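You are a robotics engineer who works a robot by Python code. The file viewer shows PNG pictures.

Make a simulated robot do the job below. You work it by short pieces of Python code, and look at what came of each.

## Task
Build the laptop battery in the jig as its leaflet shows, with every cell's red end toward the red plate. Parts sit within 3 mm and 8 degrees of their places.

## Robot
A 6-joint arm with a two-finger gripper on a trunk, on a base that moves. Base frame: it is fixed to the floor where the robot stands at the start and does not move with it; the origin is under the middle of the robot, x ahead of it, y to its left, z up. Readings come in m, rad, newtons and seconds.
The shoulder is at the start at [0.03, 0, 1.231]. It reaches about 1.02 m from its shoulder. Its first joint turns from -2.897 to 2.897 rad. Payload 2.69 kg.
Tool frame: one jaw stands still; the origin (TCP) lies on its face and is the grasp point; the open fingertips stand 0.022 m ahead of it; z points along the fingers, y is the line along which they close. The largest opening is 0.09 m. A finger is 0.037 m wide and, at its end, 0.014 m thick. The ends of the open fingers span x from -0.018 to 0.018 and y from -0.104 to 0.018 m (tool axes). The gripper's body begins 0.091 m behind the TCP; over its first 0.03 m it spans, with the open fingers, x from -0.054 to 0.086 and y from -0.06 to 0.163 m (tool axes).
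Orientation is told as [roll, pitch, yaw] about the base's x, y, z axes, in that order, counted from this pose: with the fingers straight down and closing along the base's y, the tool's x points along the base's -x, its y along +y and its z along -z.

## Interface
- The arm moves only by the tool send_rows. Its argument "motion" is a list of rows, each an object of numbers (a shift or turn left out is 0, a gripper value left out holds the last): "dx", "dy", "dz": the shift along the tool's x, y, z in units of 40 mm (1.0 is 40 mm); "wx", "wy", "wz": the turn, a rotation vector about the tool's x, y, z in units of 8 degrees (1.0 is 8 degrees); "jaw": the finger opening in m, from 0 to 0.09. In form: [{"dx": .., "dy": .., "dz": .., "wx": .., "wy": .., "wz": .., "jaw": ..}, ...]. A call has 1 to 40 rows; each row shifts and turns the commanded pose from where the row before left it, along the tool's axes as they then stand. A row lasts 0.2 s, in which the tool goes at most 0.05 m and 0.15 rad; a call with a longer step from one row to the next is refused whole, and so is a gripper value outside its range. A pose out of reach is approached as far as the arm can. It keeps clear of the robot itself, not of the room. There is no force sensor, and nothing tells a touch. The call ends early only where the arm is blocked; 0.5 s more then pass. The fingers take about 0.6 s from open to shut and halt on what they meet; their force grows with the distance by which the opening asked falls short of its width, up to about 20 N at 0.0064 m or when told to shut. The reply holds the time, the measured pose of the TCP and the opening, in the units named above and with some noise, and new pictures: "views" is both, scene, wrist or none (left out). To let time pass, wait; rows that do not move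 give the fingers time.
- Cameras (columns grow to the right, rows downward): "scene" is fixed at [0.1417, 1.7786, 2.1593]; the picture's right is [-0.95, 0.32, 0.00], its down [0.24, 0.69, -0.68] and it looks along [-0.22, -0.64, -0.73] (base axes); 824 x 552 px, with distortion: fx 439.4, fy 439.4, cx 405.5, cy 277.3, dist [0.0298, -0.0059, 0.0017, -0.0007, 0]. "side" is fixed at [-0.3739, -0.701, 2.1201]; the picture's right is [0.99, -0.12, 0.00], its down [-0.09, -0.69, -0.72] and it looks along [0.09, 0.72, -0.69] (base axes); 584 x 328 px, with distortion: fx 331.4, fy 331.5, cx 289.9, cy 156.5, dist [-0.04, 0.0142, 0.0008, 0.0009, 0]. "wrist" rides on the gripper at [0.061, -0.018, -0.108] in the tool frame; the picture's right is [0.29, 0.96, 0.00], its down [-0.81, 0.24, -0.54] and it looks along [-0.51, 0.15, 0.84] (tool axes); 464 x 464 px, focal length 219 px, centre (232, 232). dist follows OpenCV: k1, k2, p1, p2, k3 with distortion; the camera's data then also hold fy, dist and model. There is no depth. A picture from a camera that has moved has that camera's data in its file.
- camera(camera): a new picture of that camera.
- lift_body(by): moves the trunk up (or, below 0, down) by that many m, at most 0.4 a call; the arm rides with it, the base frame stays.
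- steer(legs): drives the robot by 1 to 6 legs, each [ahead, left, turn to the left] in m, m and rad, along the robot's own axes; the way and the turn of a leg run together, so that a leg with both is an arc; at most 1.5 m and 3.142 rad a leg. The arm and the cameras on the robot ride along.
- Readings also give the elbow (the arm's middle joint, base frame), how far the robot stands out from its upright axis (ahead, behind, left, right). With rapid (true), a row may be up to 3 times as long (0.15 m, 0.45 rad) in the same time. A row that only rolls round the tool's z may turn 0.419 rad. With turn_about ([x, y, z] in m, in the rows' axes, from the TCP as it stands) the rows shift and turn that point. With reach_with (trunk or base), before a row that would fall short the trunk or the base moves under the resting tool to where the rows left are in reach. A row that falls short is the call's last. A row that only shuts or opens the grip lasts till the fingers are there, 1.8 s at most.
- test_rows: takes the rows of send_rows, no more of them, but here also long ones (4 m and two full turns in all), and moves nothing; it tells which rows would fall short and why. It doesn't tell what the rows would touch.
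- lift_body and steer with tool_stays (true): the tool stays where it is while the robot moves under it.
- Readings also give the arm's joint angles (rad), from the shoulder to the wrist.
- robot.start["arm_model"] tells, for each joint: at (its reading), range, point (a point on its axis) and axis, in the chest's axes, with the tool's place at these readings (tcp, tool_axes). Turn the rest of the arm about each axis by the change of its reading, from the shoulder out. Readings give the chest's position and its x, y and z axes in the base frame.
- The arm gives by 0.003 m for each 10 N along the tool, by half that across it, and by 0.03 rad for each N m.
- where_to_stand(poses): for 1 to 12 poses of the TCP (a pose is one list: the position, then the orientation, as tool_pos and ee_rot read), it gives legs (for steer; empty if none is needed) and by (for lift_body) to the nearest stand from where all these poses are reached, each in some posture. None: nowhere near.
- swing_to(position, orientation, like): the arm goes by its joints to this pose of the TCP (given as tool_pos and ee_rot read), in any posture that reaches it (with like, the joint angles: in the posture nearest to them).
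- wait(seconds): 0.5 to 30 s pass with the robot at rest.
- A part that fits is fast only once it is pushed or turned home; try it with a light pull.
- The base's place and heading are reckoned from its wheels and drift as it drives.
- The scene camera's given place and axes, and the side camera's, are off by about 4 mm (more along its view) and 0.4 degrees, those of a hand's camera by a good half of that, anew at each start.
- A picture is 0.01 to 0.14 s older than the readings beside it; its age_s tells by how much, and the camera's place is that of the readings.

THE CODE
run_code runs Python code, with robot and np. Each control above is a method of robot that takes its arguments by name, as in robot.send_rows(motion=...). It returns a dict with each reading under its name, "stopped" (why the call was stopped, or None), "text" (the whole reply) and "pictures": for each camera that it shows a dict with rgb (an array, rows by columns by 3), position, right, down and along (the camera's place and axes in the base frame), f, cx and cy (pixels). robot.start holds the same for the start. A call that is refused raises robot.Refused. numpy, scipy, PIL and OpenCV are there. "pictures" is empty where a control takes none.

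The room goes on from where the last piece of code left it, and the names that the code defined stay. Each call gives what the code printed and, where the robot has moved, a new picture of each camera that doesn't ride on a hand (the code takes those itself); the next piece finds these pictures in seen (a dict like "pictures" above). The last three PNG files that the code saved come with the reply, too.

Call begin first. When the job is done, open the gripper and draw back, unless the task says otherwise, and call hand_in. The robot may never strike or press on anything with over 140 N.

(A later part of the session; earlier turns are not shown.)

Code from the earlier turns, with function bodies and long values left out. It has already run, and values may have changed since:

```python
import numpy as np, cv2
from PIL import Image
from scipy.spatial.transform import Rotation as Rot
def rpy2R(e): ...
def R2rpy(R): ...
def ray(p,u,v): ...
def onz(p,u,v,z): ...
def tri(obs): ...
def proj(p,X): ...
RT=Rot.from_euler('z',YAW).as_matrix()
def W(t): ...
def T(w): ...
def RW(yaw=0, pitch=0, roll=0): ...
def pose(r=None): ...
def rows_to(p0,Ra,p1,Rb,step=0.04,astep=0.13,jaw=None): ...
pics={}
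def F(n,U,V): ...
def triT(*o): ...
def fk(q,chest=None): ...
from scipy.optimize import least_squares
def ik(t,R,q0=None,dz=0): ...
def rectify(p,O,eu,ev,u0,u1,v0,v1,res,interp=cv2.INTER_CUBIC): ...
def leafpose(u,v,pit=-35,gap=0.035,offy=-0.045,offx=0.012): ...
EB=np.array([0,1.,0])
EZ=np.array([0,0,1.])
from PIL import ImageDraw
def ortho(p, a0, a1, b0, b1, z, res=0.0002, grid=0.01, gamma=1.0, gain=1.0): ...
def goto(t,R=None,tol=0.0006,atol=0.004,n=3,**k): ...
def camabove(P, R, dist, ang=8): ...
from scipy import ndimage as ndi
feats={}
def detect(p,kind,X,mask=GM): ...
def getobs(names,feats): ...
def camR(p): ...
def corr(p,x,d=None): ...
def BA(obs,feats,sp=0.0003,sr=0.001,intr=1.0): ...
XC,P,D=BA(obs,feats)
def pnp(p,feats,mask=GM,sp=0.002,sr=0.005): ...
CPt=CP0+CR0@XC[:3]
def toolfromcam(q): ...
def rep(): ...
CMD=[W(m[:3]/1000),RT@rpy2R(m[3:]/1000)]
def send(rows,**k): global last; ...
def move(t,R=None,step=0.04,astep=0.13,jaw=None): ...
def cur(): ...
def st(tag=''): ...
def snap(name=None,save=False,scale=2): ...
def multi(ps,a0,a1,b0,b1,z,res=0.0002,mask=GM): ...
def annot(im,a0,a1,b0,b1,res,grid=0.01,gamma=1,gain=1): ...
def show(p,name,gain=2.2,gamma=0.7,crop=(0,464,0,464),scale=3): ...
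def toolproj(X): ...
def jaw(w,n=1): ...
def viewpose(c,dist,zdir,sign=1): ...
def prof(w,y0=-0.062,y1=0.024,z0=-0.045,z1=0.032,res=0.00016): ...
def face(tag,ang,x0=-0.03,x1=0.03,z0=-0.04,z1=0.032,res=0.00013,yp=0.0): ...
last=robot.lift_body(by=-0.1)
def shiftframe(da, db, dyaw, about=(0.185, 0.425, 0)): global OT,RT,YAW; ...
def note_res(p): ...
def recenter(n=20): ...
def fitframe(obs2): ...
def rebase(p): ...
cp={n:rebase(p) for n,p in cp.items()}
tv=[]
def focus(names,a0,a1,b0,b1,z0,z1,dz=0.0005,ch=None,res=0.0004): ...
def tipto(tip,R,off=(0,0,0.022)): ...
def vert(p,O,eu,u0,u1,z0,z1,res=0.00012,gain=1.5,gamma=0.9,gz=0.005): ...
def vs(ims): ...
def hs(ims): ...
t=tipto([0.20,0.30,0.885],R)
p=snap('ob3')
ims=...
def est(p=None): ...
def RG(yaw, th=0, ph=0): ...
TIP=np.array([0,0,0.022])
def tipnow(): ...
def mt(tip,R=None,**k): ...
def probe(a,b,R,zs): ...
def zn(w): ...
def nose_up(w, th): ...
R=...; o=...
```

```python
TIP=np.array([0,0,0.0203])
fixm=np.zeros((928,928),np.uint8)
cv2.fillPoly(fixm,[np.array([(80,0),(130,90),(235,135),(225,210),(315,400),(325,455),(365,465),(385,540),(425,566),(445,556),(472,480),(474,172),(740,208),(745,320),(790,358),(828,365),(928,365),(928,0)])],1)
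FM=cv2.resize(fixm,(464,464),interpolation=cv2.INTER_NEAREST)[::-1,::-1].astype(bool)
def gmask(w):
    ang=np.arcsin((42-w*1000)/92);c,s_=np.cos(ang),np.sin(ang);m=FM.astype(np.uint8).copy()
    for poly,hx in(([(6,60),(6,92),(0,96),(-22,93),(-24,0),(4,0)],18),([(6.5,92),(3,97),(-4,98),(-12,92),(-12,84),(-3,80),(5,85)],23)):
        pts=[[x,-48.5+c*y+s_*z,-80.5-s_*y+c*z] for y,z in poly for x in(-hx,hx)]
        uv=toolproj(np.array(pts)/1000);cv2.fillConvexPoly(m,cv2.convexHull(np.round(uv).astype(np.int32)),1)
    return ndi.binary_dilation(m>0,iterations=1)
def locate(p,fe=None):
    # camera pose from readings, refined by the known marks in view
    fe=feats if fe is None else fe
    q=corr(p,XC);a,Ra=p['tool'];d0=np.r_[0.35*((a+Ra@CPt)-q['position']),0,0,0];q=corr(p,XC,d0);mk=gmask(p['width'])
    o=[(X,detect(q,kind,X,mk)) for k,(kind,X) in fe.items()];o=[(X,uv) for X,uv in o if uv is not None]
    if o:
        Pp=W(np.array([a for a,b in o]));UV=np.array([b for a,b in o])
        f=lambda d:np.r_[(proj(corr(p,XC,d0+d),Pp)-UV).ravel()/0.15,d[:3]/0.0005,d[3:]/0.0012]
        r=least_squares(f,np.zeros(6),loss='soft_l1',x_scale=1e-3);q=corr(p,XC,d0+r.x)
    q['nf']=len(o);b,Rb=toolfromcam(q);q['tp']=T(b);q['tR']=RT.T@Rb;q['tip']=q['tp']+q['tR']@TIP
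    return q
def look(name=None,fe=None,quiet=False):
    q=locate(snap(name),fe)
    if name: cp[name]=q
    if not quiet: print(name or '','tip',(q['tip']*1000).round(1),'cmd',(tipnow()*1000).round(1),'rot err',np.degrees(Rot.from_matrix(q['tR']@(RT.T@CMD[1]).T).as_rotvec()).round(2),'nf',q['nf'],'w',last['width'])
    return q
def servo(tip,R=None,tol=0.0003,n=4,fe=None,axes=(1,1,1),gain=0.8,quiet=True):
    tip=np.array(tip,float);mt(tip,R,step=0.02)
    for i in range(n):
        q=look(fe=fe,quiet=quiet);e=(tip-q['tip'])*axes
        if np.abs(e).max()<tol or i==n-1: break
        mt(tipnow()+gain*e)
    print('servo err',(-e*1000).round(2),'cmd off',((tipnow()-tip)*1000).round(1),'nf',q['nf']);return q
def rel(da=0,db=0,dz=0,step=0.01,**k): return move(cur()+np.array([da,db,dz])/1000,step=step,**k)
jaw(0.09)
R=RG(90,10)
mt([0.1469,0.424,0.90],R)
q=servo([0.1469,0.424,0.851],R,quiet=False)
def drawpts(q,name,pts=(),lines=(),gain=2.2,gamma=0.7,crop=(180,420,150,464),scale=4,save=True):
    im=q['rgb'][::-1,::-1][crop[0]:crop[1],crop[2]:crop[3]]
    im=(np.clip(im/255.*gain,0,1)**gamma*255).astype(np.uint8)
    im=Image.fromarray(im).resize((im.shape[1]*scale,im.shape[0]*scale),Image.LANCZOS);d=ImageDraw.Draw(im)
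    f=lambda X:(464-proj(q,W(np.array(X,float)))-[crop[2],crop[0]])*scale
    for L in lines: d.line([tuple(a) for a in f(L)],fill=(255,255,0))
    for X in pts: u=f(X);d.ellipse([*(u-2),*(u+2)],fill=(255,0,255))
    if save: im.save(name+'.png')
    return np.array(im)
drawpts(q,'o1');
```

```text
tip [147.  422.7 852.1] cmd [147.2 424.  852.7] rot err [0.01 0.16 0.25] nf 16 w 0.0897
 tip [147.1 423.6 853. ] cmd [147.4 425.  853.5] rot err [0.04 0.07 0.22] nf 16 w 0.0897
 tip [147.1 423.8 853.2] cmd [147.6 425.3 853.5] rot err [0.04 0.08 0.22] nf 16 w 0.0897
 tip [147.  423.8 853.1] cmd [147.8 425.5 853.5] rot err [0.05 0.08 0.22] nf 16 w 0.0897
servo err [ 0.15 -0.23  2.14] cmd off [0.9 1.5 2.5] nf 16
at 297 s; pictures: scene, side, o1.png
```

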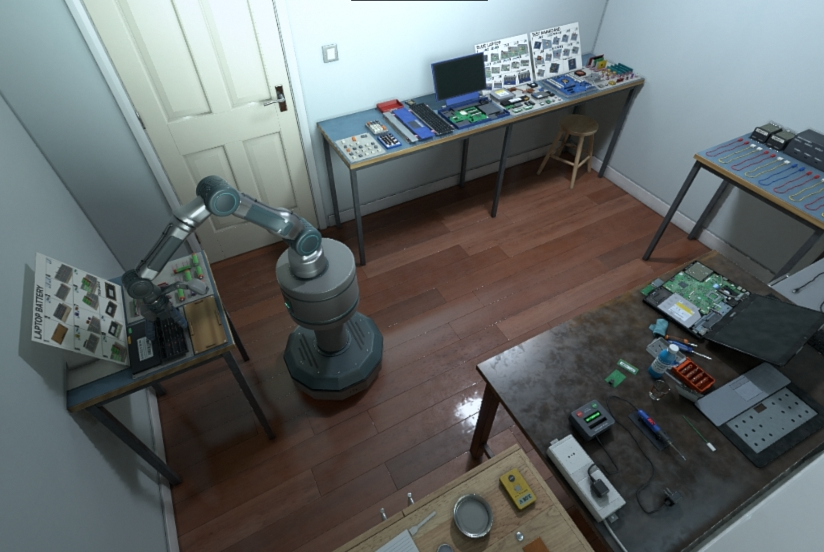

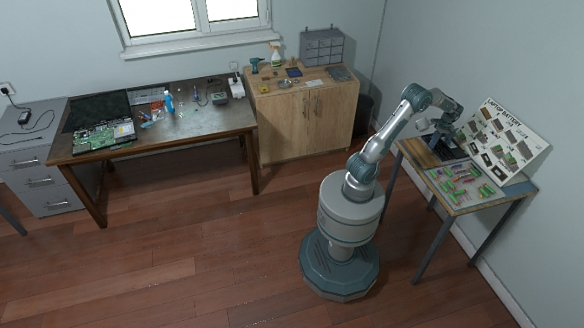

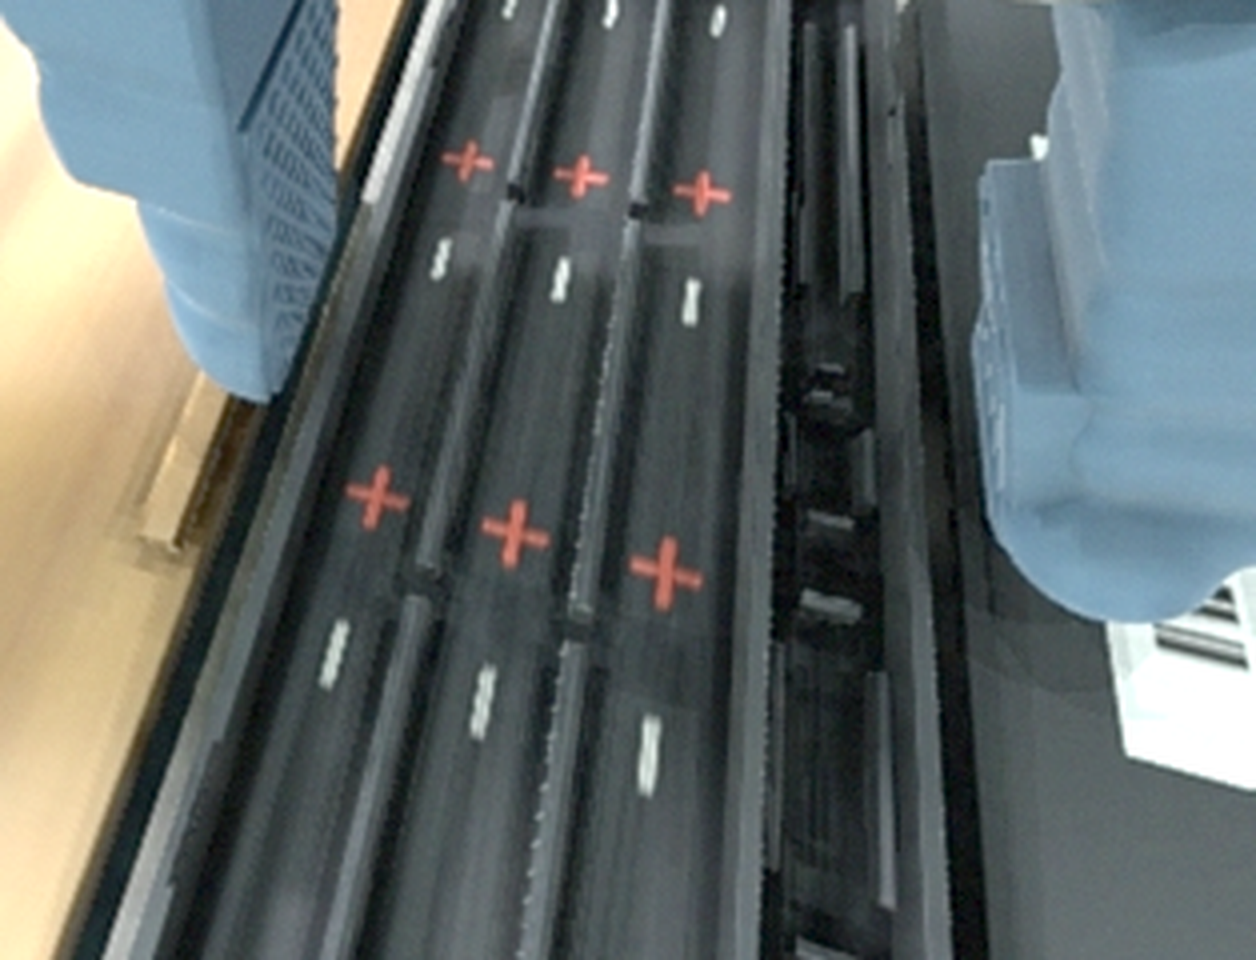

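```python
def tipto(tip,R,off=None): return np.asarray(tip)-(RT.T@R)@(TIP if off is None else np.array(off))
q=servo([0.1478,0.424,0.850],R)
ims=[]
for i in range(6):
    rel(dz=-2);q=look();print('   by readings',((est(pics.get('x') or snap())+(RT.T@CMD[1])@TIP)*1000).round(1))
fp=lambda q,X:q['tp']+np.array(X)@q['tR'].T
drawpts(q,'o1',lines=[fp(q,[[-.0175,0,-0.01],[-.0175,0,.0203],[.0175,0,.0203],[.0175,0,-0.01]]),[[0.150,0.36,0.847],[0.150,0.48,0.847]],[[0.2372,0.36,0.847],[0.2372,0.48,0.847]]]);
```

```text
servo err [0.19 0.12 0.34] cmd off [0.5 1.5 0.3] nf 16
 tip [147.4 424.5 848.1] cmd [148.3 425.5 848.3] rot err [0.07 0.09 0.23] nf 16 w 0.0897
   by readings [147.9 423.6 848.4]
 tip [147.6 424.3 845.9] cmd [148.3 425.5 846.3] rot err [0.01 0.09 0.21] nf 16 w 0.0897
   by readings [147.4 424.3 845.6]
 tip [147.2 424.4 844. ] cmd [148.3 425.5 844.3] rot err [-0.04  0.    0.23] nf 16 w 0.0897
   by readings [147.5 424.5 845.1]
 tip [147.2 424.3 842.1] cmd [148.3 425.5 842.3] rot err [-0.    0.17  0.24] nf 16 w 0.0897
   by readings [147.1 424.  842. ]
 tip [147.7 424.2 839.8] cmd [148.3 425.5 840.3] rot err [0.05 0.07 0.24] nf 16 w 0.0897
   by readings [147.6 424.2 840. ]
 tip [147.7 424.  837.8] cmd [148.3 425.5 838.3] rot err [0.02 0.11 0.22] nf 16 w 0.0897
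   by readings [147.8 424.  837.8]
at 302 s; pictures: scene, side, o1.png
```

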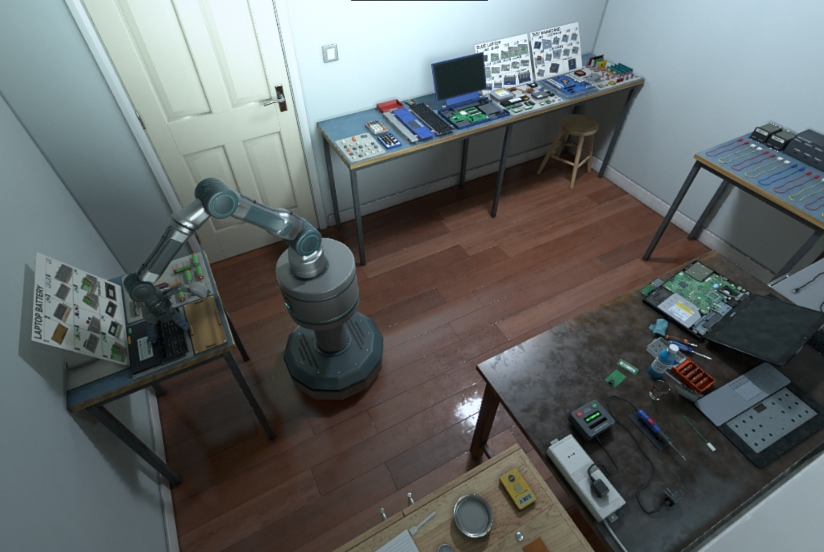

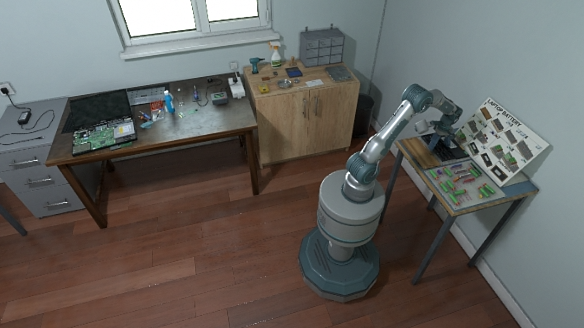

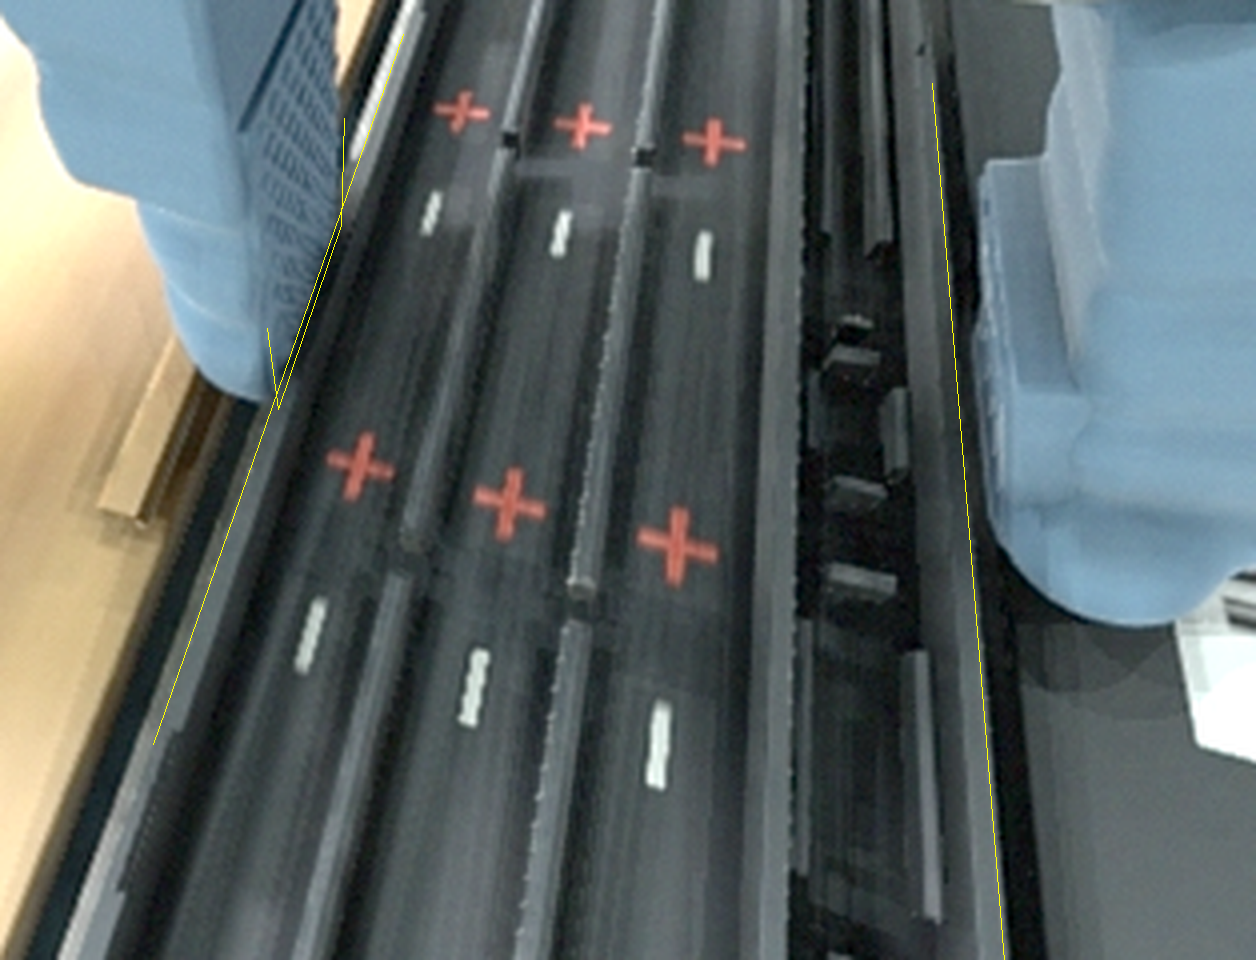

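```python
shellf={k:v for k,v in feats.items() if k[0] in 'pm' and len(k)==3}
fixedf={k:v for k,v in feats.items() if k not in shellf}
def relpose(p,guess,fe):
    # camera pose relative to a moved object's own (old) coordinates, starting from 'guess'
    q=dict(guess,rgb=p['rgb']);mk=gmask(p['width'])
    for it in range(2):
        o=[(X,detect(q,kind,X,mk)) for k,(kind,X) in fe.items()];o=[(X,uv) for X,uv in o if uv is not None]
        Pp=W(np.array([a for a,b in o]));UV=np.array([b for a,b in o]);Z=np.zeros(9)
        f=lambda d:np.r_[(proj(corr(q,Z,d),Pp)-UV).ravel()/0.15,d[:3]/0.01,d[3:]/0.05]
        r=least_squares(f,np.zeros(6),loss='soft_l1',x_scale=1e-3);q=corr(q,Z,r.x)
    q['nf']=len(o);b,Rb=toolfromcam(q);q['tp']=T(b);q['tR']=RT.T@Rb;q['tip']=q['tp']+q['tR']@TIP
    return q
def rs(g,tag=''):
    p=snap();g=relpose(p,g,shellf);print(tag,'tip in shell frame',(g['tip']*1000).round(1),'rot',np.degrees(Rot.from_matrix(g['tR']@(RT.T@R).T).as_rotvec()).round(2),'nf',g['nf'],'w',last['width'],'tool z',round((est(p)+(RT.T@CMD[1])@TIP)[2]*1000,1));return g
g=rs(q,'open')
jaw(0.085,1);g=rs(g,'85')
jaw(0.079,2);g=rs(g,'79')
rel(dz=6,step=0.003);g=rs(g,'lift')
last=robot.wait(seconds=1.0);g=rs(g,'later')
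```

```text
open tip in shell frame [147.7 423.9 837.9] rot [-0.1   0.11  0.22] nf 15 w 0.0897 tool z 837.8
85 tip in shell frame [147.9 424.1 836.8] rot [-0.   -0.67  0.17] nf 15 w 0.0868 tool z 837.5
79 tip in shell frame [148.3 424.1 836.8] rot [-0.07 -0.71  0.16] nf 15 w 0.0861 tool z 838.0
lift tip in shell frame [148.3 424.1 836.8] rot [-0.07 -0.69  0.15] nf 15 w 0.0861 tool z 843.9
later tip in shell frame [148.3 424.1 836.8] rot [-0.07 -0.74  0.15] nf 15 w 0.0861 tool z 843.9
at 306 s; pictures: scene, side
```

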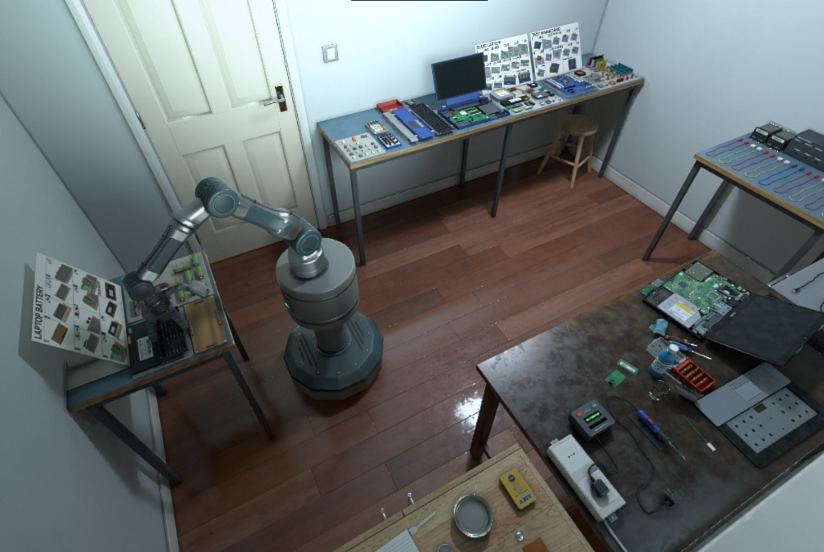

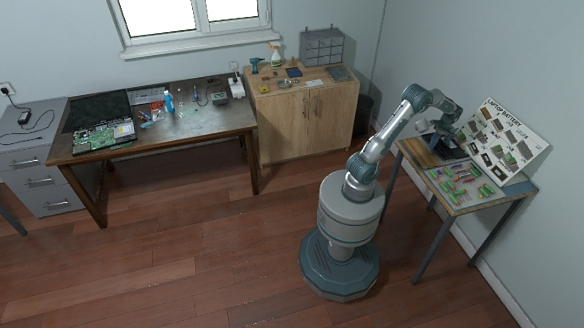

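```python
SH=np.array([-0.1149,0.0001,-0.0045])
rel(dz=14)
Rt=RT@Rot.from_euler('z',-0.2,degrees=True).as_matrix()@g['tR']
tgt=g['tip']+SH;print(tgt)
mt([tgt[0],tgt[1],0.858],Rt,step=0.015)
q=servo([tgt[0],tgt[1],0.846],Rt,fe=fixedf,tol=0.0004,quiet=False)
g=rs(g,'held')
print('shell tilt',np.degrees(Rot.from_matrix(q['tR']@g['tR'].T).as_rotvec()))
q=servo([tgt[0],tgt[1],0.8368],Rt,fe=fixedf,tol=0.0005,n=2,quiet=False);g=rs(g,'held')
drawpts(q,'o1',crop=(130,464,60,464),scale=3);
```

```text
[0.0334 0.4242 0.8323]
 tip [ 31.8 422.3 845.1] cmd [ 33.4 424.2 846. ] rot err [0.09 0.14 0.2 ] nf 0 w 0.0861
 tip [ 33.8 424.5 845.5] cmd [ 34.7 425.6 846.7] rot err [0.08 0.17 0.34] nf 0 w 0.0861
 tip [ 33.8 424.4 845.6] cmd [ 34.3 425.3 847.1] rot err [0.11 0.14 0.34] nf 0 w 0.0861
 tip [ 33.1 424.3 846.7] cmd [ 34.  425.1 847.4] rot err [0.08 0.22 0.29] nf 0 w 0.0861
servo err [-0.26  0.11  0.7 ] cmd off [0.7 1.  1.4] nf 0
held tip in shell frame [148.2 424.  837. ] rot [-0.15 -0.66  0.15] nf 15 w 0.0861 tool z 846.8
shell tilt [0.1684 0.1397 0.0965]
 tip [ 32.5 422.4 836.3] cmd [ 33.4 424.2 836.8] rot err [0.08 0.3  0.27] nf 0 w 0.0861
 tip [ 32.7 423.2 837.7] cmd [ 34.1 425.5 837.2] rot err [0.19 0.26 0.35] nf 0 w 0.0861
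servo err [-0.65 -0.96  0.94] cmd off [0.7 1.4 0.4] nf 0
held tip in shell frame [148.3 424.  837. ] rot [-0.16 -0.64  0.14] nf 15 w 0.0861 tool z 837.7
at 312 s; pictures: scene, side, o1.png
```

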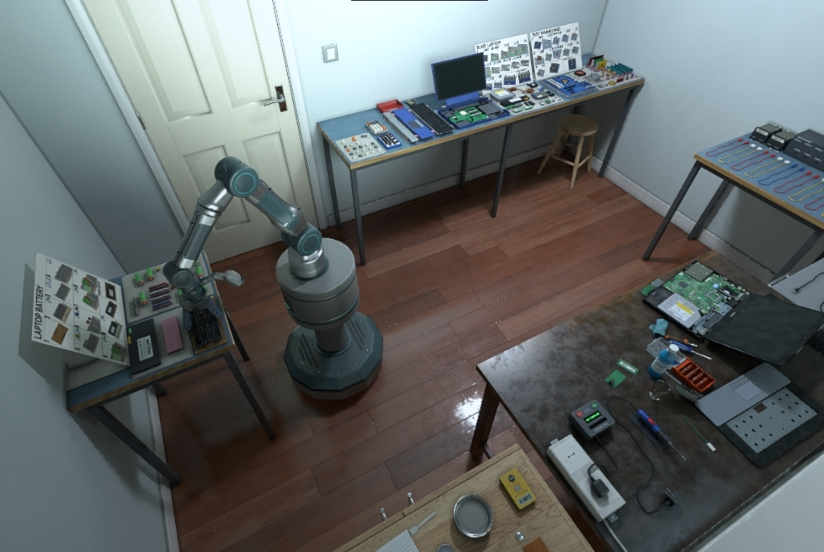

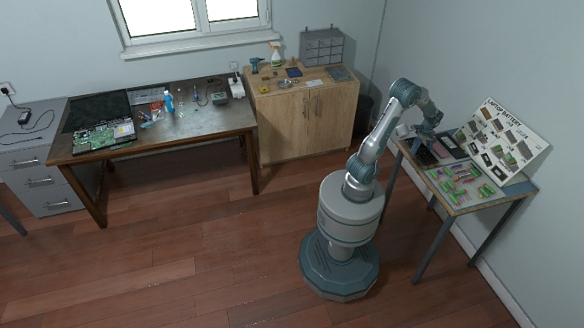

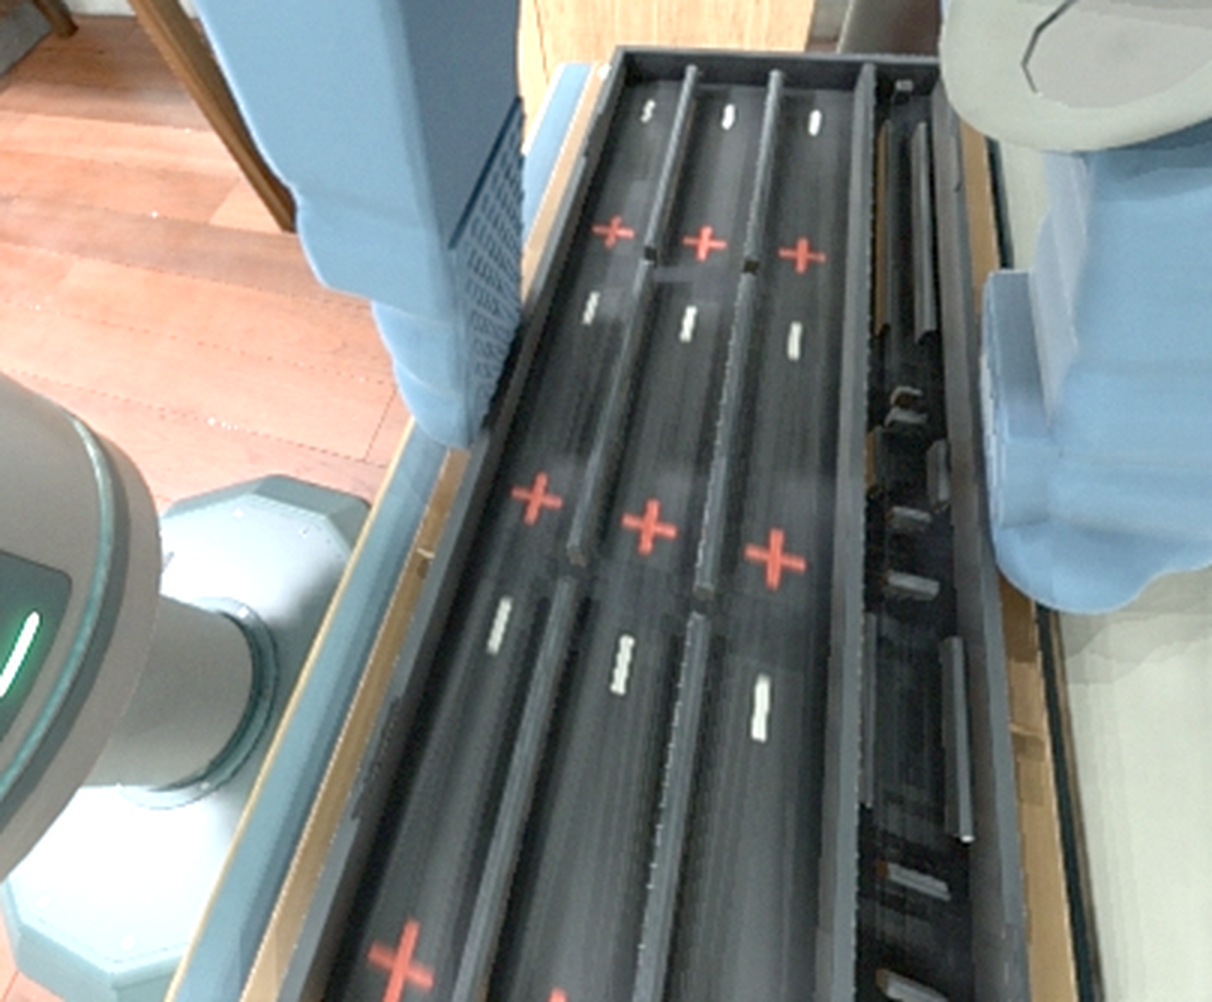

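```python
rel(0.3,0.4,-0.6);q=look(fe=fixedf);g=rs(g,'held')
jaw(0.09,2);g2=rs(g,'released')
rel(da=-0.7);rel(dz=25,step=0.008)
CMD[0]=CMD[0]-RT@np.array([0.0009,0.0013,0.0004])
guess={k:(v[0],v[1]+SH) for k,v in shellf.items()}
sv=[]
for i,(yaw,pit,C,dist) in enumerate([(90,0,[0.085,0.40],0.175),(90,0,[0.085,0.49],0.175),(90,0,[0.085,0.34],0.175),(45,0,[0.08,0.43],0.2),(0,0,[0.10,0.50],0.175),(0,0,[0.10,0.43],0.175),(0,0,[0.10,0.35],0.175),(0,0,[0.12,0.43],0.27),(0,12,[0.11,0.40],0.18),(-45,0,[0.08,0.43],0.2),(-90,0,[0.11,0.37],0.175),(-90,0,[0.11,0.47],0.175),(-140,0,[0.10,0.42],0.18)]):
    Rv=RW(yaw,pit);move(camabove(C+[0.832],Rv,dist),Rv);n='h%d'%i;p=snap(n);note_res(p);sv.append(n)
recenter()
def refit(names,movf,fixf):
    # rigid pose of the moved features, with per-view pose corrections
    allf=dict(fixf,**movf);o=[]
    for n in names:
        q=corr(pics[n],XC);mk=gmask(pics[n]['width'])
        for k,(kind,X) in allf.items():
            uv=detect(q,kind,X,mk)
            if uv is not None:o.append((n,k,uv))
    c0=np.mean([v[1] for v in movf.values()],0)
    grp={n:(np.array([allf[a[1]][1] for a in o if a[0]==n]),np.array([a[1] in movf for a in o if a[0]==n]),np.array([a[2] for a in o if a[0]==n])) for n in names if any(a[0]==n for a in o)}
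    tr=lambda X,x:(X-c0)@Rot.from_rotvec(x[3:6]).as_matrix().T+c0+x[:3]
    def f(x):
        Dd=x[6:].reshape(-1,6)
        return np.concatenate([(proj(corr(pics[n],XC,Dd[i]),W(np.where(m[:,None],tr(X,x),X)))-uv).ravel()/0.15 for i,(n,(X,m,uv)) in enumerate(grp.items())]+[(Dd/np.r_[[.0005]*3,[.001]*3]).ravel()])
    r=least_squares(f,np.zeros(6+6*len(grp)),loss='soft_l1',x_scale=1e-3)
    print('obs',len(o),'fixed',sum(a[1] in fixf for a in o),'rms',round(np.sqrt(np.mean(r.fun[:2*len(o)]**2))*.15,3),'shift mm',(r.x[:3]*1000).round(2),'rot deg',np.degrees(r.x[3:6]).round(2))
    for i,n in enumerate(grp): cp[n]=corr(pics[n],XC,r.x[6+6*i:12+6*i])
    return {k:(v[0],tr(v[1],r.x)) for k,v in movf.items()}
shell2=refit(sv,guess,fixedf);shell2=refit(sv,shell2,fixedf)
print({k:(v[1]*1000).round(1) for k,v in shell2.items() if k in('p00','p22','m00','m22')})
feats=dict(fixedf,**shell2)
out=[]
for z in (0.8385,0.8415):
    ims=multi([cp[n] for n in sv],0.025,0.135,0.30,0.55,z,res=0.00016)
    out.append(np.array(annot(np.nanmean(ims,0),0.025,0.135,0.30,0.55,0.00016,gamma=0.8,gain=3)))
Image.fromarray(np.vstack(out)).save('o1.png')
```

```text
tip [ 33.4 424.2 835.6] cmd [ 34.4 425.9 836.6] rot err [0.12 0.25 0.23] nf 0 w 0.0861
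held tip in shell frame [148.3 424.  837. ] rot [-0.15 -0.63  0.14] nf 15 w 0.0861 tool z 835.6
released tip in shell frame [148.3 423.7 841.4] rot [-0.02 -0.66  0.46] nf 15 w 0.09 tool z 836.1
recenter [ 0.11 -0.07  0.35  0.59  1.3   3.17] sd [0.72 0.65 0.54 2.57 3.49 2.2 ]
obs 204 fixed 28 rms 0.169 shift mm [ 0.21 -0.1  -0.54] rot deg [-0.03 -0.15 -0.31]
obs 205 fixed 28 rms 0.17 shift mm [-0. -0. -0.] rot deg [-0.  0.  0.]
{'p00': array([ 48.4, 471.4, 832. ]), 'm00': array([ 48.4, 517.6, 831.6]), 'p22': array([ 92. , 331.3, 832.1]), 'm22': array([ 91.9, 377.4, 832.1])}
at 333 s; pictures: scene, side, o1.png
```

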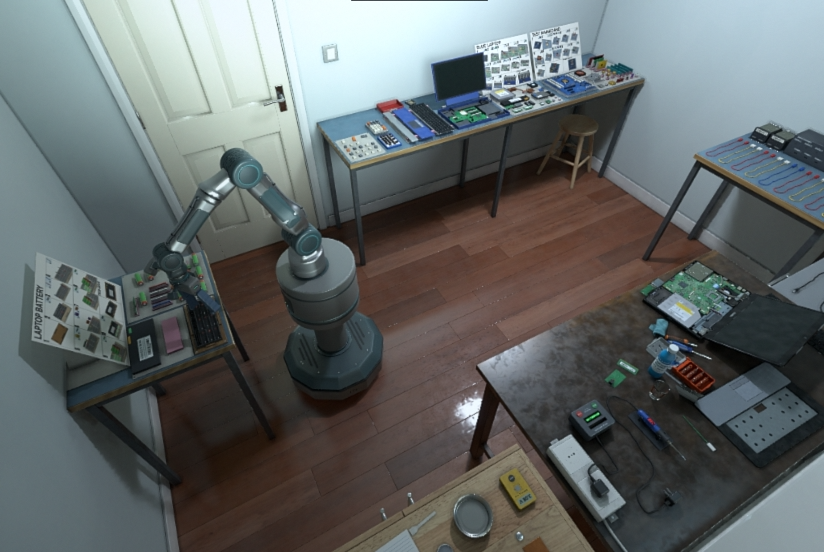

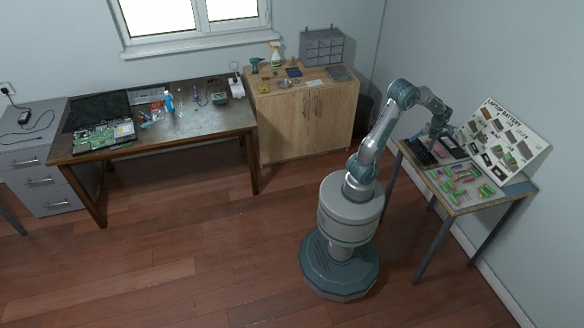

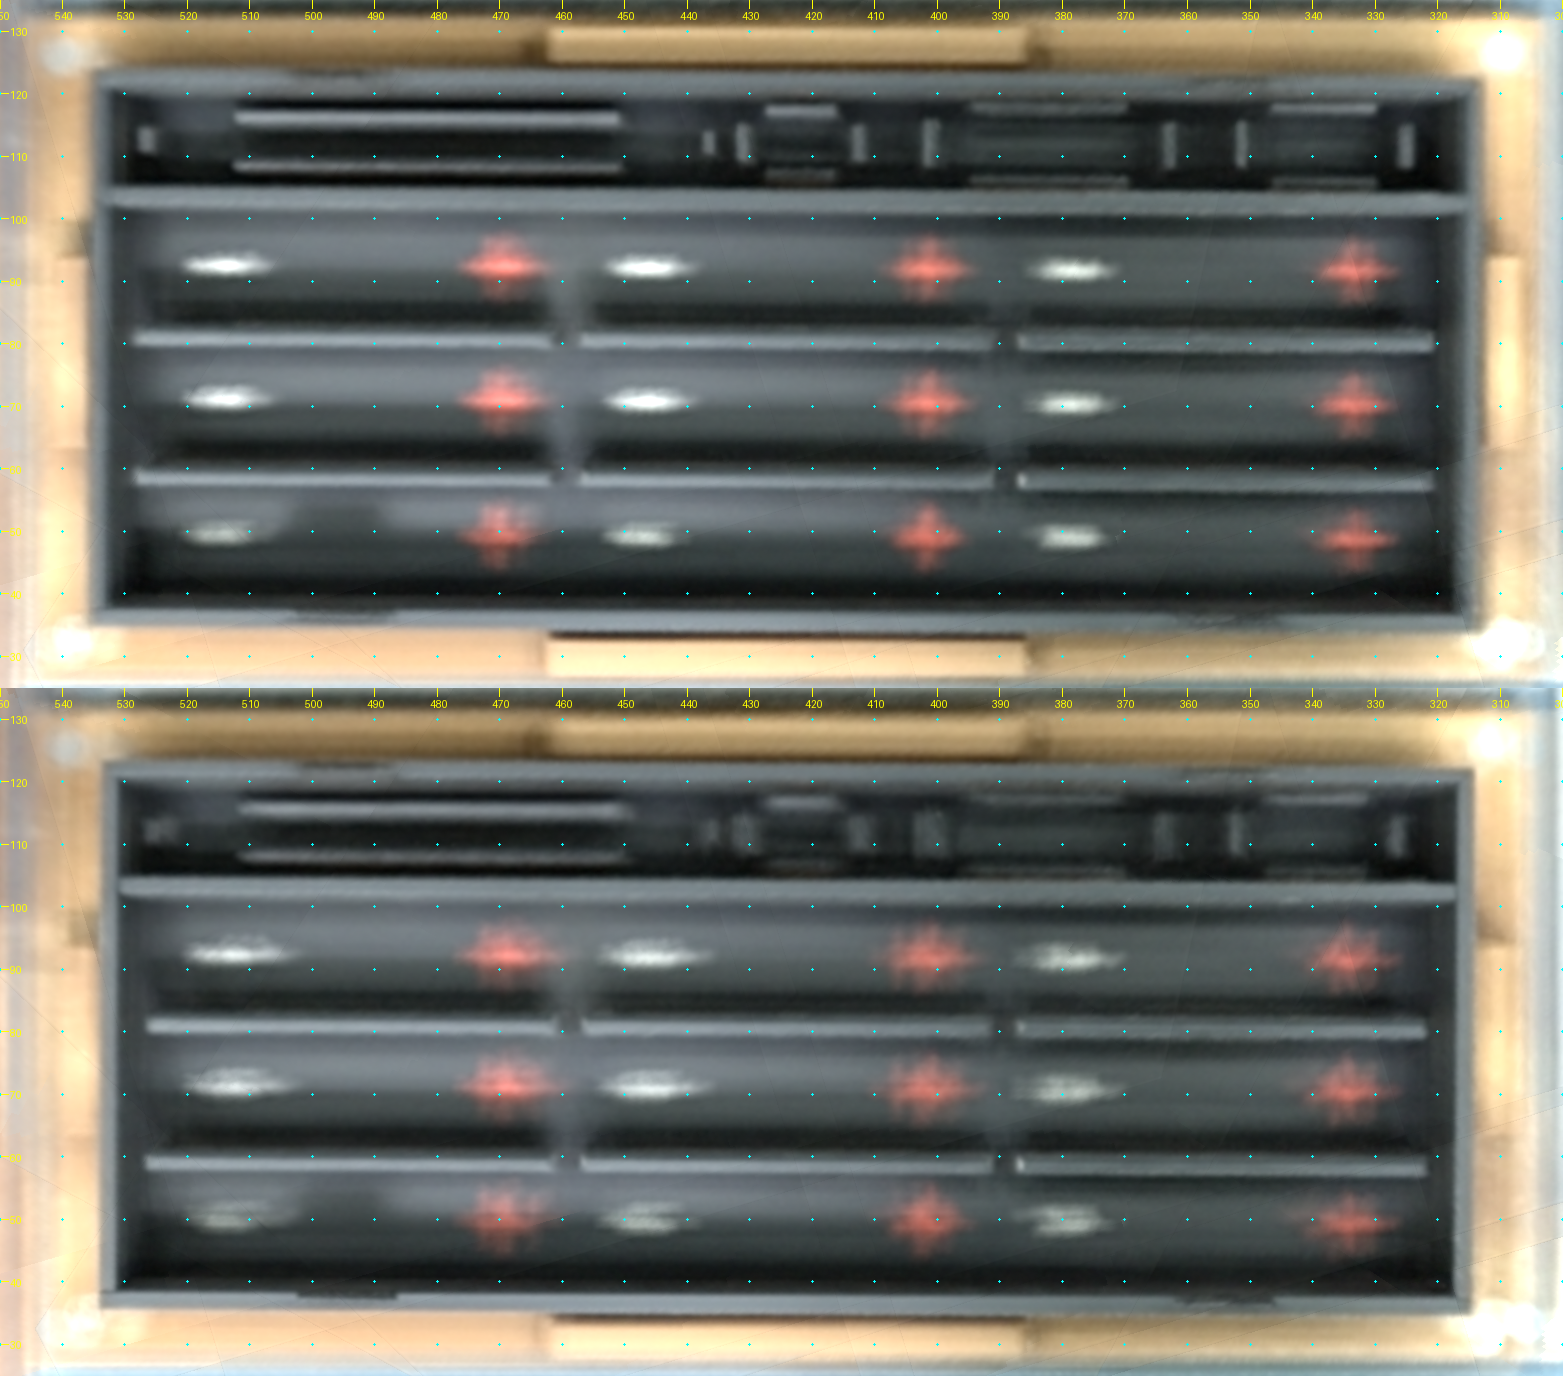

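```python
SF={}
for i,a in enumerate((-0.0310,-0.0088,0.0134)):
    for j,b in enumerate((0.07,0,-0.07)):
        SF['p%d%d'%(i,j)]=('plus',np.array([a,b-0.02305,0.]));SF['m%d%d'%(i,j)]=('minus',np.array([a,b+0.02305,0.]))
def rigid(fe):
    A=np.array([SF[k][1] for k in SF]);B=np.array([fe[k][1] for k in SF])
    Rr,_=Rot.align_vectors(B-B.mean(0),A-A.mean(0));Rm=Rr.as_matrix();t=B.mean(0)-Rm@A.mean(0)
    print('rigid',(t*1000).round(2),np.degrees(Rr.as_rotvec()).round(2),'res',np.abs(A@Rm.T+t-B).max().round(5));return t,Rm
So,SRo=rigid(shellf);S0,SR=rigid(shell2)
def sview(ps,frames,a0,a1,b0,b1,z,res):
    ims=[]
    for p,(t,Rm) in zip(ps,frames):
        O=t+Rm[:,2]*z
        im=rectify(p,O,-Rm[:,1],Rm[:,0],-b1,-b0,a0,a1,res).astype(float)
        mk=rectify(dict(p,rgb=(~gmask(p['width'] if 'width' in p else .09)).astype(np.uint8)*255),O,-Rm[:,1],Rm[:,0],-b1,-b0,a0,a1,res,cv2.INTER_NEAREST)>0
        im[~mk]=np.nan;ims.append(im)
    return np.array(ims)
ps=[cp[n] for n in sv]+[cp[n] for n in ('s1','c0','c3','c7','c12','c16','c15','c2','c11')];fr=[(S0,SR)]*len(sv)+[(So,SRo)]*9
def edges(pr,x0,res,thr=0.25):
    g_=np.gradient(ndi.gaussian_filter1d(pr,2));m=np.abs(g_);idx=[i for i in range(2,len(m)-2) if m[i]>m[i-1] and m[i]>=m[i+1] and m[i]>thr*m.max()]
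    return ' '.join('%s%.2f'%('+' if g_[i]>0 else '_',(x0-(i+.5)*res)*1000) for i in idx)
res=0.0001
for z in(0.0075,0.0085,0.0095):
    m=np.nanmean(sview(ps,fr,-0.047,0.047,-0.112,0.112,z,res),0).mean(2);ia=lambda a:int((0.047-a)/res);ib=lambda b:int((0.112-b)/res)
    print('z',z,'sharp',np.nanmean(np.diff(m[ia(.006):ia(-.024),ib(.02):ib(-.02)],axis=0)**2).round(4),np.nanmean(np.diff(m[ia(.028):ia(.02),ib(.1):ib(-.1)],axis=0)**2).round(4))
    print(' along rib',edges(np.log(m[ia(0.003):ia(0.0016)].mean(0)+m[ia(-0.0192):ia(-0.0206)].mean(0)),0.112,res,0.08))
    print(' across',edges(np.log(m[:,ib(0.06):ib(0.055)].mean(1)+m[:,ib(-0.055):ib(-0.06)].mean(1)),0.047,res,0.08))
out=[]
for z in(0.0045,0.0055,0.0065):
    M=np.nanmean(sview(ps,fr,0.02,0.047,-0.112,0.112,z,res),0);m=M.mean(2);ia=lambda a:int((0.047-a)/res)
    print('z',z,'sharp',np.nanmean(np.diff(m[ia(.035):ia(.031),ib(.105):ib(-.105)],axis=1)**2).round(4))
    if z==0.0055:
        print(' along',edges(m[ia(0.035):ia(0.032),ib(.106):ib(-.106)].mean(0),0.106,res,0.3))
        for nm,b0,b1 in(('pcb',.035,.08),('yellow',-.006,.002),('orange',-.05,-.033),('purple',-.092,-.081)): print(' ',nm,edges(m[ia(.044):ia(.022),ib(b1):ib(b0)].mean(1),0.044,res,0.15))
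        out=[np.array(annot(M[:,ib(.112):ib(0.0)],0.02,0.047,0.0,0.112,res,gamma=.9,gain=4)),np.array(annot(M[:,ib(.015):],0.02,0.047,-0.112,0.015,res,gamma=.9,gain=4))]
Image.fromarray(vs(out)).save('o1.png')
```

```text
rigid [193.62 424.41 836.98] [-0.05 -0.   -0.02] res 0.00032
rigid [ 78.93 424.36 831.96] [-0.08 -0.16 -0.34] res 0.00032
z 0.0075 sharp 0.4814 1.0282
 along rib _110.65 _107.85 +103.75 _36.75 +35.25 +32.85 _31.65 _-33.65 +-37.15 _-38.55 _-103.75 +-106.05 +-108.35 +-111.35
 across _46.55 +44.85 _41.95 _39.25 +37.95 _34.75 +30.15 _27.65 +26.15 _21.75 +18.45 _7.25 +4.05 +2.65 _0.15 +-3.15 _-14.65 +-17.95 +-19.75 _-21.95 _-36.75 +-39.45 +-41.15 +-44.15
z 0.0085 sharp 0.4778 1.0718
 along rib _110.15 _107.35 +103.05 _36.55 +35.15 +32.75 _31.65 _-33.45 +-37.05 _-38.35 _-103.35 +-104.55 +-105.95 +-107.55 +-110.75
 across _46.35 +44.65 _41.25 _39.05 +37.75 _34.65 +29.85 _27.55 +26.05 _21.55 +18.45 _7.25 +3.95 +2.65 _0.15 +-3.05 _-14.65 +-17.95 +-19.75 _-21.85 _-36.55 +-39.25 +-40.95 +-43.95
z 0.0095 sharp 0.4591 1.0717
 along rib _109.65 _106.85 +102.45 _36.25 +32.65 _31.65 _-33.35 +-36.95 _-38.25 _-102.75 +-104.05 +-105.75 +-107.15 +-110.05
 across _46.15 +44.35 _41.15 _38.85 +37.45 _34.65 +29.75 _27.45 +25.85 _21.45 +18.35 _7.25 +3.95 +2.65 _0.15 +-3.05 _-14.75 +-17.95 +-19.55 _-21.65 _-36.35 +-38.95 +-40.75 +-43.85
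z 0.0045 sharp 0.1546
z 0.0055 sharp 0.18
 along +104.05 _101.95 +13.35 _11.55 +8.05 _6.05 +-10.55 _-12.55 +-21.95 _-23.95 +-60.55 _-62.75 +-72.25 _-73.95 +-98.35 _-100.75
  pcb _42.55 _40.15 +38.05 _36.15 +30.15 _28.45 +25.95 _22.35
  yellow _42.85 _40.75 +39.25 _37.65 _34.65 +31.95 _30.45 +29.15 _27.75 +25.85 _22.35
  orange _42.85 _41.25 +40.05 _38.55 +36.55 +34.15 _32.35 _29.95 +28.25 _27.25 +25.95 _23.95 _22.35
  purple _42.65 _41.35 +40.05 _38.65 _31.95 _29.95 +28.25 _27.15 +25.75 _23.65 _22.35
z 0.0065 sharp 0.1662
at 333 s; pictures: o1.png
```

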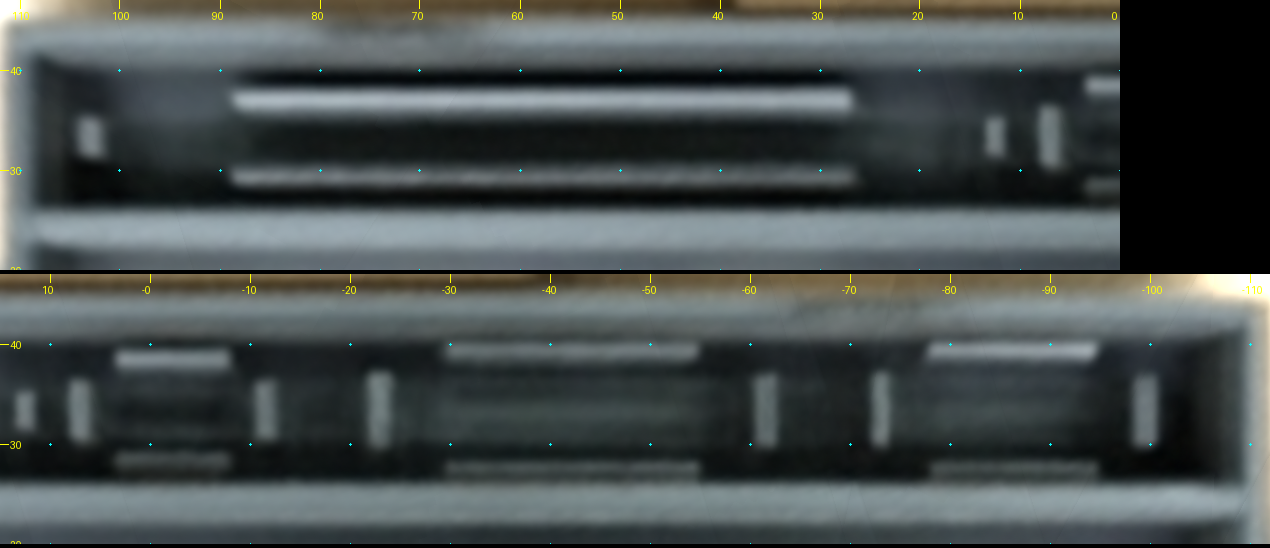

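```python
def boxedges(dims):
    la,lb,h=dims;E=[]
    for s_ in(-1,1):
        for zz,tag,nz in((0,'top',1),(-h,'bot',-1)):
            E.append((tag+'A',[-la/2,s_*lb/2,zz],[la/2,s_*lb/2,zz],[0,s_,0],[0,0,nz]))
            E.append((tag+'B',[s_*la/2,-lb/2,zz],[s_*la/2,lb/2,zz],[s_,0,0],[0,0,nz]))
        for s2 in(-1,1): E.append(('ver',[s_*la/2,s2*lb/2,0],[s_*la/2,s2*lb/2,-h],[s_,0,0],[0,s2,0]))
    return [(e[0],)+tuple(np.array(v,float) for v in e[1:]) for e in E]
def edgepts(q,c,Rb,dims,use,rng,vfrac=1.0,minG=5,sil=False):
    img=q.get('fimg');
    if img is None: img=q['fimg']=np.sqrt(q['rgb'].astype(np.float32))*16
    mk=q.get('mk');
    if mk is None: mk=q['mk']=gmask(q.get('width',0.09))
    cam=T(q['position']);out=[]
    for ei,(tag,A,B,n1,n2) in enumerate(boxedges(dims)):
        if tag not in use: continue
        v=Rb.T@(cam-c)-(A+B)/2;v/=np.linalg.norm(v);f1,f2=v@n1,v@n2
        if max(f1,f2)<0.05: continue
        if sil and min(f1,f2)>0: continue
        Ln_=np.linalg.norm(B-A);top=vfrac if tag=='ver' else 1
        ns=max(2,int(Ln_*top/0.002));m_=min(0.35,0.0012/Ln_);ts=np.linspace(m_,top-m_,ns)
        uvA,uvB=proj(q,W(c+np.array([A,B])@Rb.T));d=uvB-uvA
        if np.linalg.norm(d)<3: continue
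        d/=np.linalg.norm(d);nrm=np.array([-d[1],d[0]])
        for t in ts:
            uv=proj(q,W(c+Rb@(A+t*(B-A))))
            if uv.min()<6 or uv.max()>457 or mk[int(uv[1]),int(uv[0])]: continue
            ss=np.arange(-rng-1,rng+1.01,0.25);PP=uv[None,None]+ss[None,:,None]*nrm+np.array([-1,0,1.])[:,None,None]*d-0.5
            pr=cv2.remap(img,PP[...,0].astype(np.float32),PP[...,1].astype(np.float32),cv2.INTER_CUBIC).mean(0)
            G=np.linalg.norm(pr[4:]-pr[:-4],axis=1);s2=ss[2:-2];i=(G*np.exp(-0.5*(s2/(1.5*rng))**2)).argmax()
            if i in(0,len(G)-1) or G[i]<minG: continue
            den=G[i-1]-2*G[i]+G[i+1];o=np.clip(0.5*(G[i-1]-G[i+1])/den,-1,1) if den<0 else 0
            out.append((ei,t,uv+nrm*(s2[i]+0.25*o),nrm,min(1,G[i]/20)))
    return out
def fitbox(qs,c,Rb,dims,sig,use=('topA','topB','ver'),rngs=(3,2,1.5),vfrac=1.0,viewsig=0.0,sil=False,verbose=True):
    # sig: prior sd for a,b,z (m), turns about the box's axes (rad), dims (m)
    c=np.array(c,float);dims=np.array(dims,float);sig=np.maximum(np.array(sig,float),1e-7);x=np.zeros(9+2*len(qs))
    get=lambda x:(c+x[:3]*sig[:3],Rb@Rot.from_rotvec(x[3:6]*sig[3:6]).as_matrix(),dims+x[6:9]*sig[6:9])
    vq=lambda x,j:dict(qs[j],position=qs[j]['position']+viewsig*np.r_[x[9+2*j:11+2*j],0]) if viewsig else qs[j]
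    for q_ in qs: edgepts(q_,c,Rb,dims,(),1)
    for rng in rngs:
        Ps=[edgepts(vq(x,j),*get(x),use,rng,vfrac,sil=sil) for j in range(len(qs))]
        def f(x):
            c_,R_,d_=get(x);E=boxedges(d_);r=[]
            for j,Pl in enumerate(Ps):
                if not Pl: continue
                X=np.array([E[e][1]+t*(E[e][2]-E[e][1]) for e,t,_,_,_ in Pl])@R_.T+c_
                r.append(((proj(vq(x,j),W(X))-np.array([p_[2] for p_ in Pl]))*np.array([p_[3] for p_ in Pl])).sum(1)*np.array([p_[4] for p_ in Pl])/0.4)
            return np.concatenate(r+[x])
        r=least_squares(f,x,loss='soft_l1',diff_step=None);x=r.x
    c_,R_,d_=get(x);n=sum(map(len,Ps))
    if verbose: print('  c',(c_*1000).round(2),'rot',Rot.from_matrix(R_).as_euler('xyz',degrees=True).round(2),'dims',(d_*1000).round(2),'n',n,'med px',round(np.median(np.abs(r.fun[:n]))*0.4,2) if n else None)
    return c_,R_,d_
def Rz(d): return Rot.from_euler('z',d,degrees=True).as_matrix()
def boxlines(c,Rb,dims): return [c+np.array([e[1],e[2]])@Rb.T for e in boxedges(dims)]
parts={}
qs=[cp[n] for n in tv+['ob1','ob2','ob3']]
for k,(c,y,d) in dict(blue=([.2055,.2618,.843],0,[.063,.004,.018]),white1=([.2055,.2262,.843],0,[.063,.004,.018]),white2=([.2055,.1903,.843],0,[.063,.004,.018]),red=([.2055,.1544,.843],0,[.063,.004,.018]),pcb=([.2955,.218,.842],90,[.088,.0016,.017])).items():
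    print(k);parts[k]=fitbox(qs,c,Rz(y),d,[.002,.002,.002,.02,.005,.02,.001,.0005,0],vfrac=0.6,viewsig=0.0005,sil=True)
for k,(c,y,d) in dict(yellow=([.1925,.049,.840],70,[.016,.008,.015]),orange=([.1448,.179,.841],14.5,[.036,.010,.016]),purple=([.0898,.2525,.841],96,[.024,.010,.016])).items():
    print(k);parts[k]=fitbox(qs,c,Rz(y),d,[.002,.002,.002,.002,.002,.05,.001,.001,.001],use=('topA','topB','ver','botA','botB'),viewsig=0.0005,sil=True)
```

```text
blue
  c [205.84 262.37 843.87] rot [ 0.68 -0.08 -0.06] dims [62.33  3.42 18.  ] n 677 med px 0.1
white1
  c [205.63 226.35 843.72] rot [ 0.92  0.05 -0.02] dims [62.62  3.49 18.  ] n 688 med px 0.04
white2
  c [205.72 190.31 843.83] rot [-1.43  0.08  0.03] dims [62.35  3.63 18.  ] n 721 med px 0.06
red
  c [206.02 154.54 842.5 ] rot [-2.53  0.1  -0.  ] dims [62.68  3.29 18.  ] n 636 med px 0.1
pcb
  c [296.27 217.45 840.81] rot [ 3.7  -0.04 89.99] dims [88.88  1.15 17.  ] n 740 med px 0.15
yellow
  c [192.96  48.1  839.54] rot [ 0.01 -0.01 67.37] dims [14.74  6.94 14.37] n 359 med px 0.2
orange
  c [144.6  179.29 841.34] rot [-0.07  0.06 15.75] dims [35.47  9.17 16.64] n 802 med px 0.24
purple
  c [ 89.23 252.37 840.87] rot [ 0.06  0.05 95.55] dims [22.91 10.3  16.16] n 553 med px 0.25
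at 333 s; pictures: none, as the robot has not moved
```

```python
_ep=edgepts
def prep(q,gain=1.3):
    q['fimg']=q['rgb'].astype(np.float32)*gain;return q
def boxtool(q,c,Rb): return q['tR'].T@(c-q['tp']),q['tR'].T@Rb
def fromtool(q,ct,Rt): return q['tp']+q['tR']@ct,q['tR']@Rt
def gpose(c,yaw,L,th,depth,gap=0.0,dx=0.0):
    R=RG(yaw,th);u=Rz(yaw)@EB;xx=(RT.T@R)[:,0]
    return np.array(c)+u*(L/2+depth*np.tan(np.radians(th))+gap)-EZ*depth+xx*dx,R
def yawof(Rb): return np.degrees(np.arctan2(Rb[1,0],Rb[0,0]))
PL=np.array([.063,.0038,.018])
def nudge(q,tip,Rwant=None,axes=(1,1,1),step=0.005):
    # shift the command by what the last look says is missing
    Rn=CMD[1] if Rwant is None else Rwant@(RT@q['tR']).T@CMD[1]
    return mt(tipnow()+(np.array(tip)-q['tip'])*axes,Rn,step=step)
c=np.array([.2057,.2622,.843])
mt([0.16,0.36,0.90],RG(-100,3),jaw=0.069)
tip,R=gpose(c,-90,0.063,6,0.009,gap=0.0015)
mt(tip+[0,0,0.035],R);mt(tip+[0,0,0.012],R,step=0.01)
q=prep(look('k'));c1,R1,_=fitbox([q],c,Rz(0),PL,[.002,.002,0,0,0,.02,0,0,0],vfrac=0.6)
drawpts(q,'o1',lines=boxlines(c1,R1,PL),gain=1.5,gamma=.9,crop=(200,380,180,440),scale=5);
```

```text
k tip [240.9 261.4 845.3] cmd [239.6 262.2 846. ] rot err [-0.21  0.15 -0.14] nf 2 w 0.069
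  c [205.84 262.8  843.  ] rot [-0.   -0.   -0.67] dims [63.   3.8 18. ] n 75 med px 1.05
at 338 s; pictures: scene, side, o1.png
```

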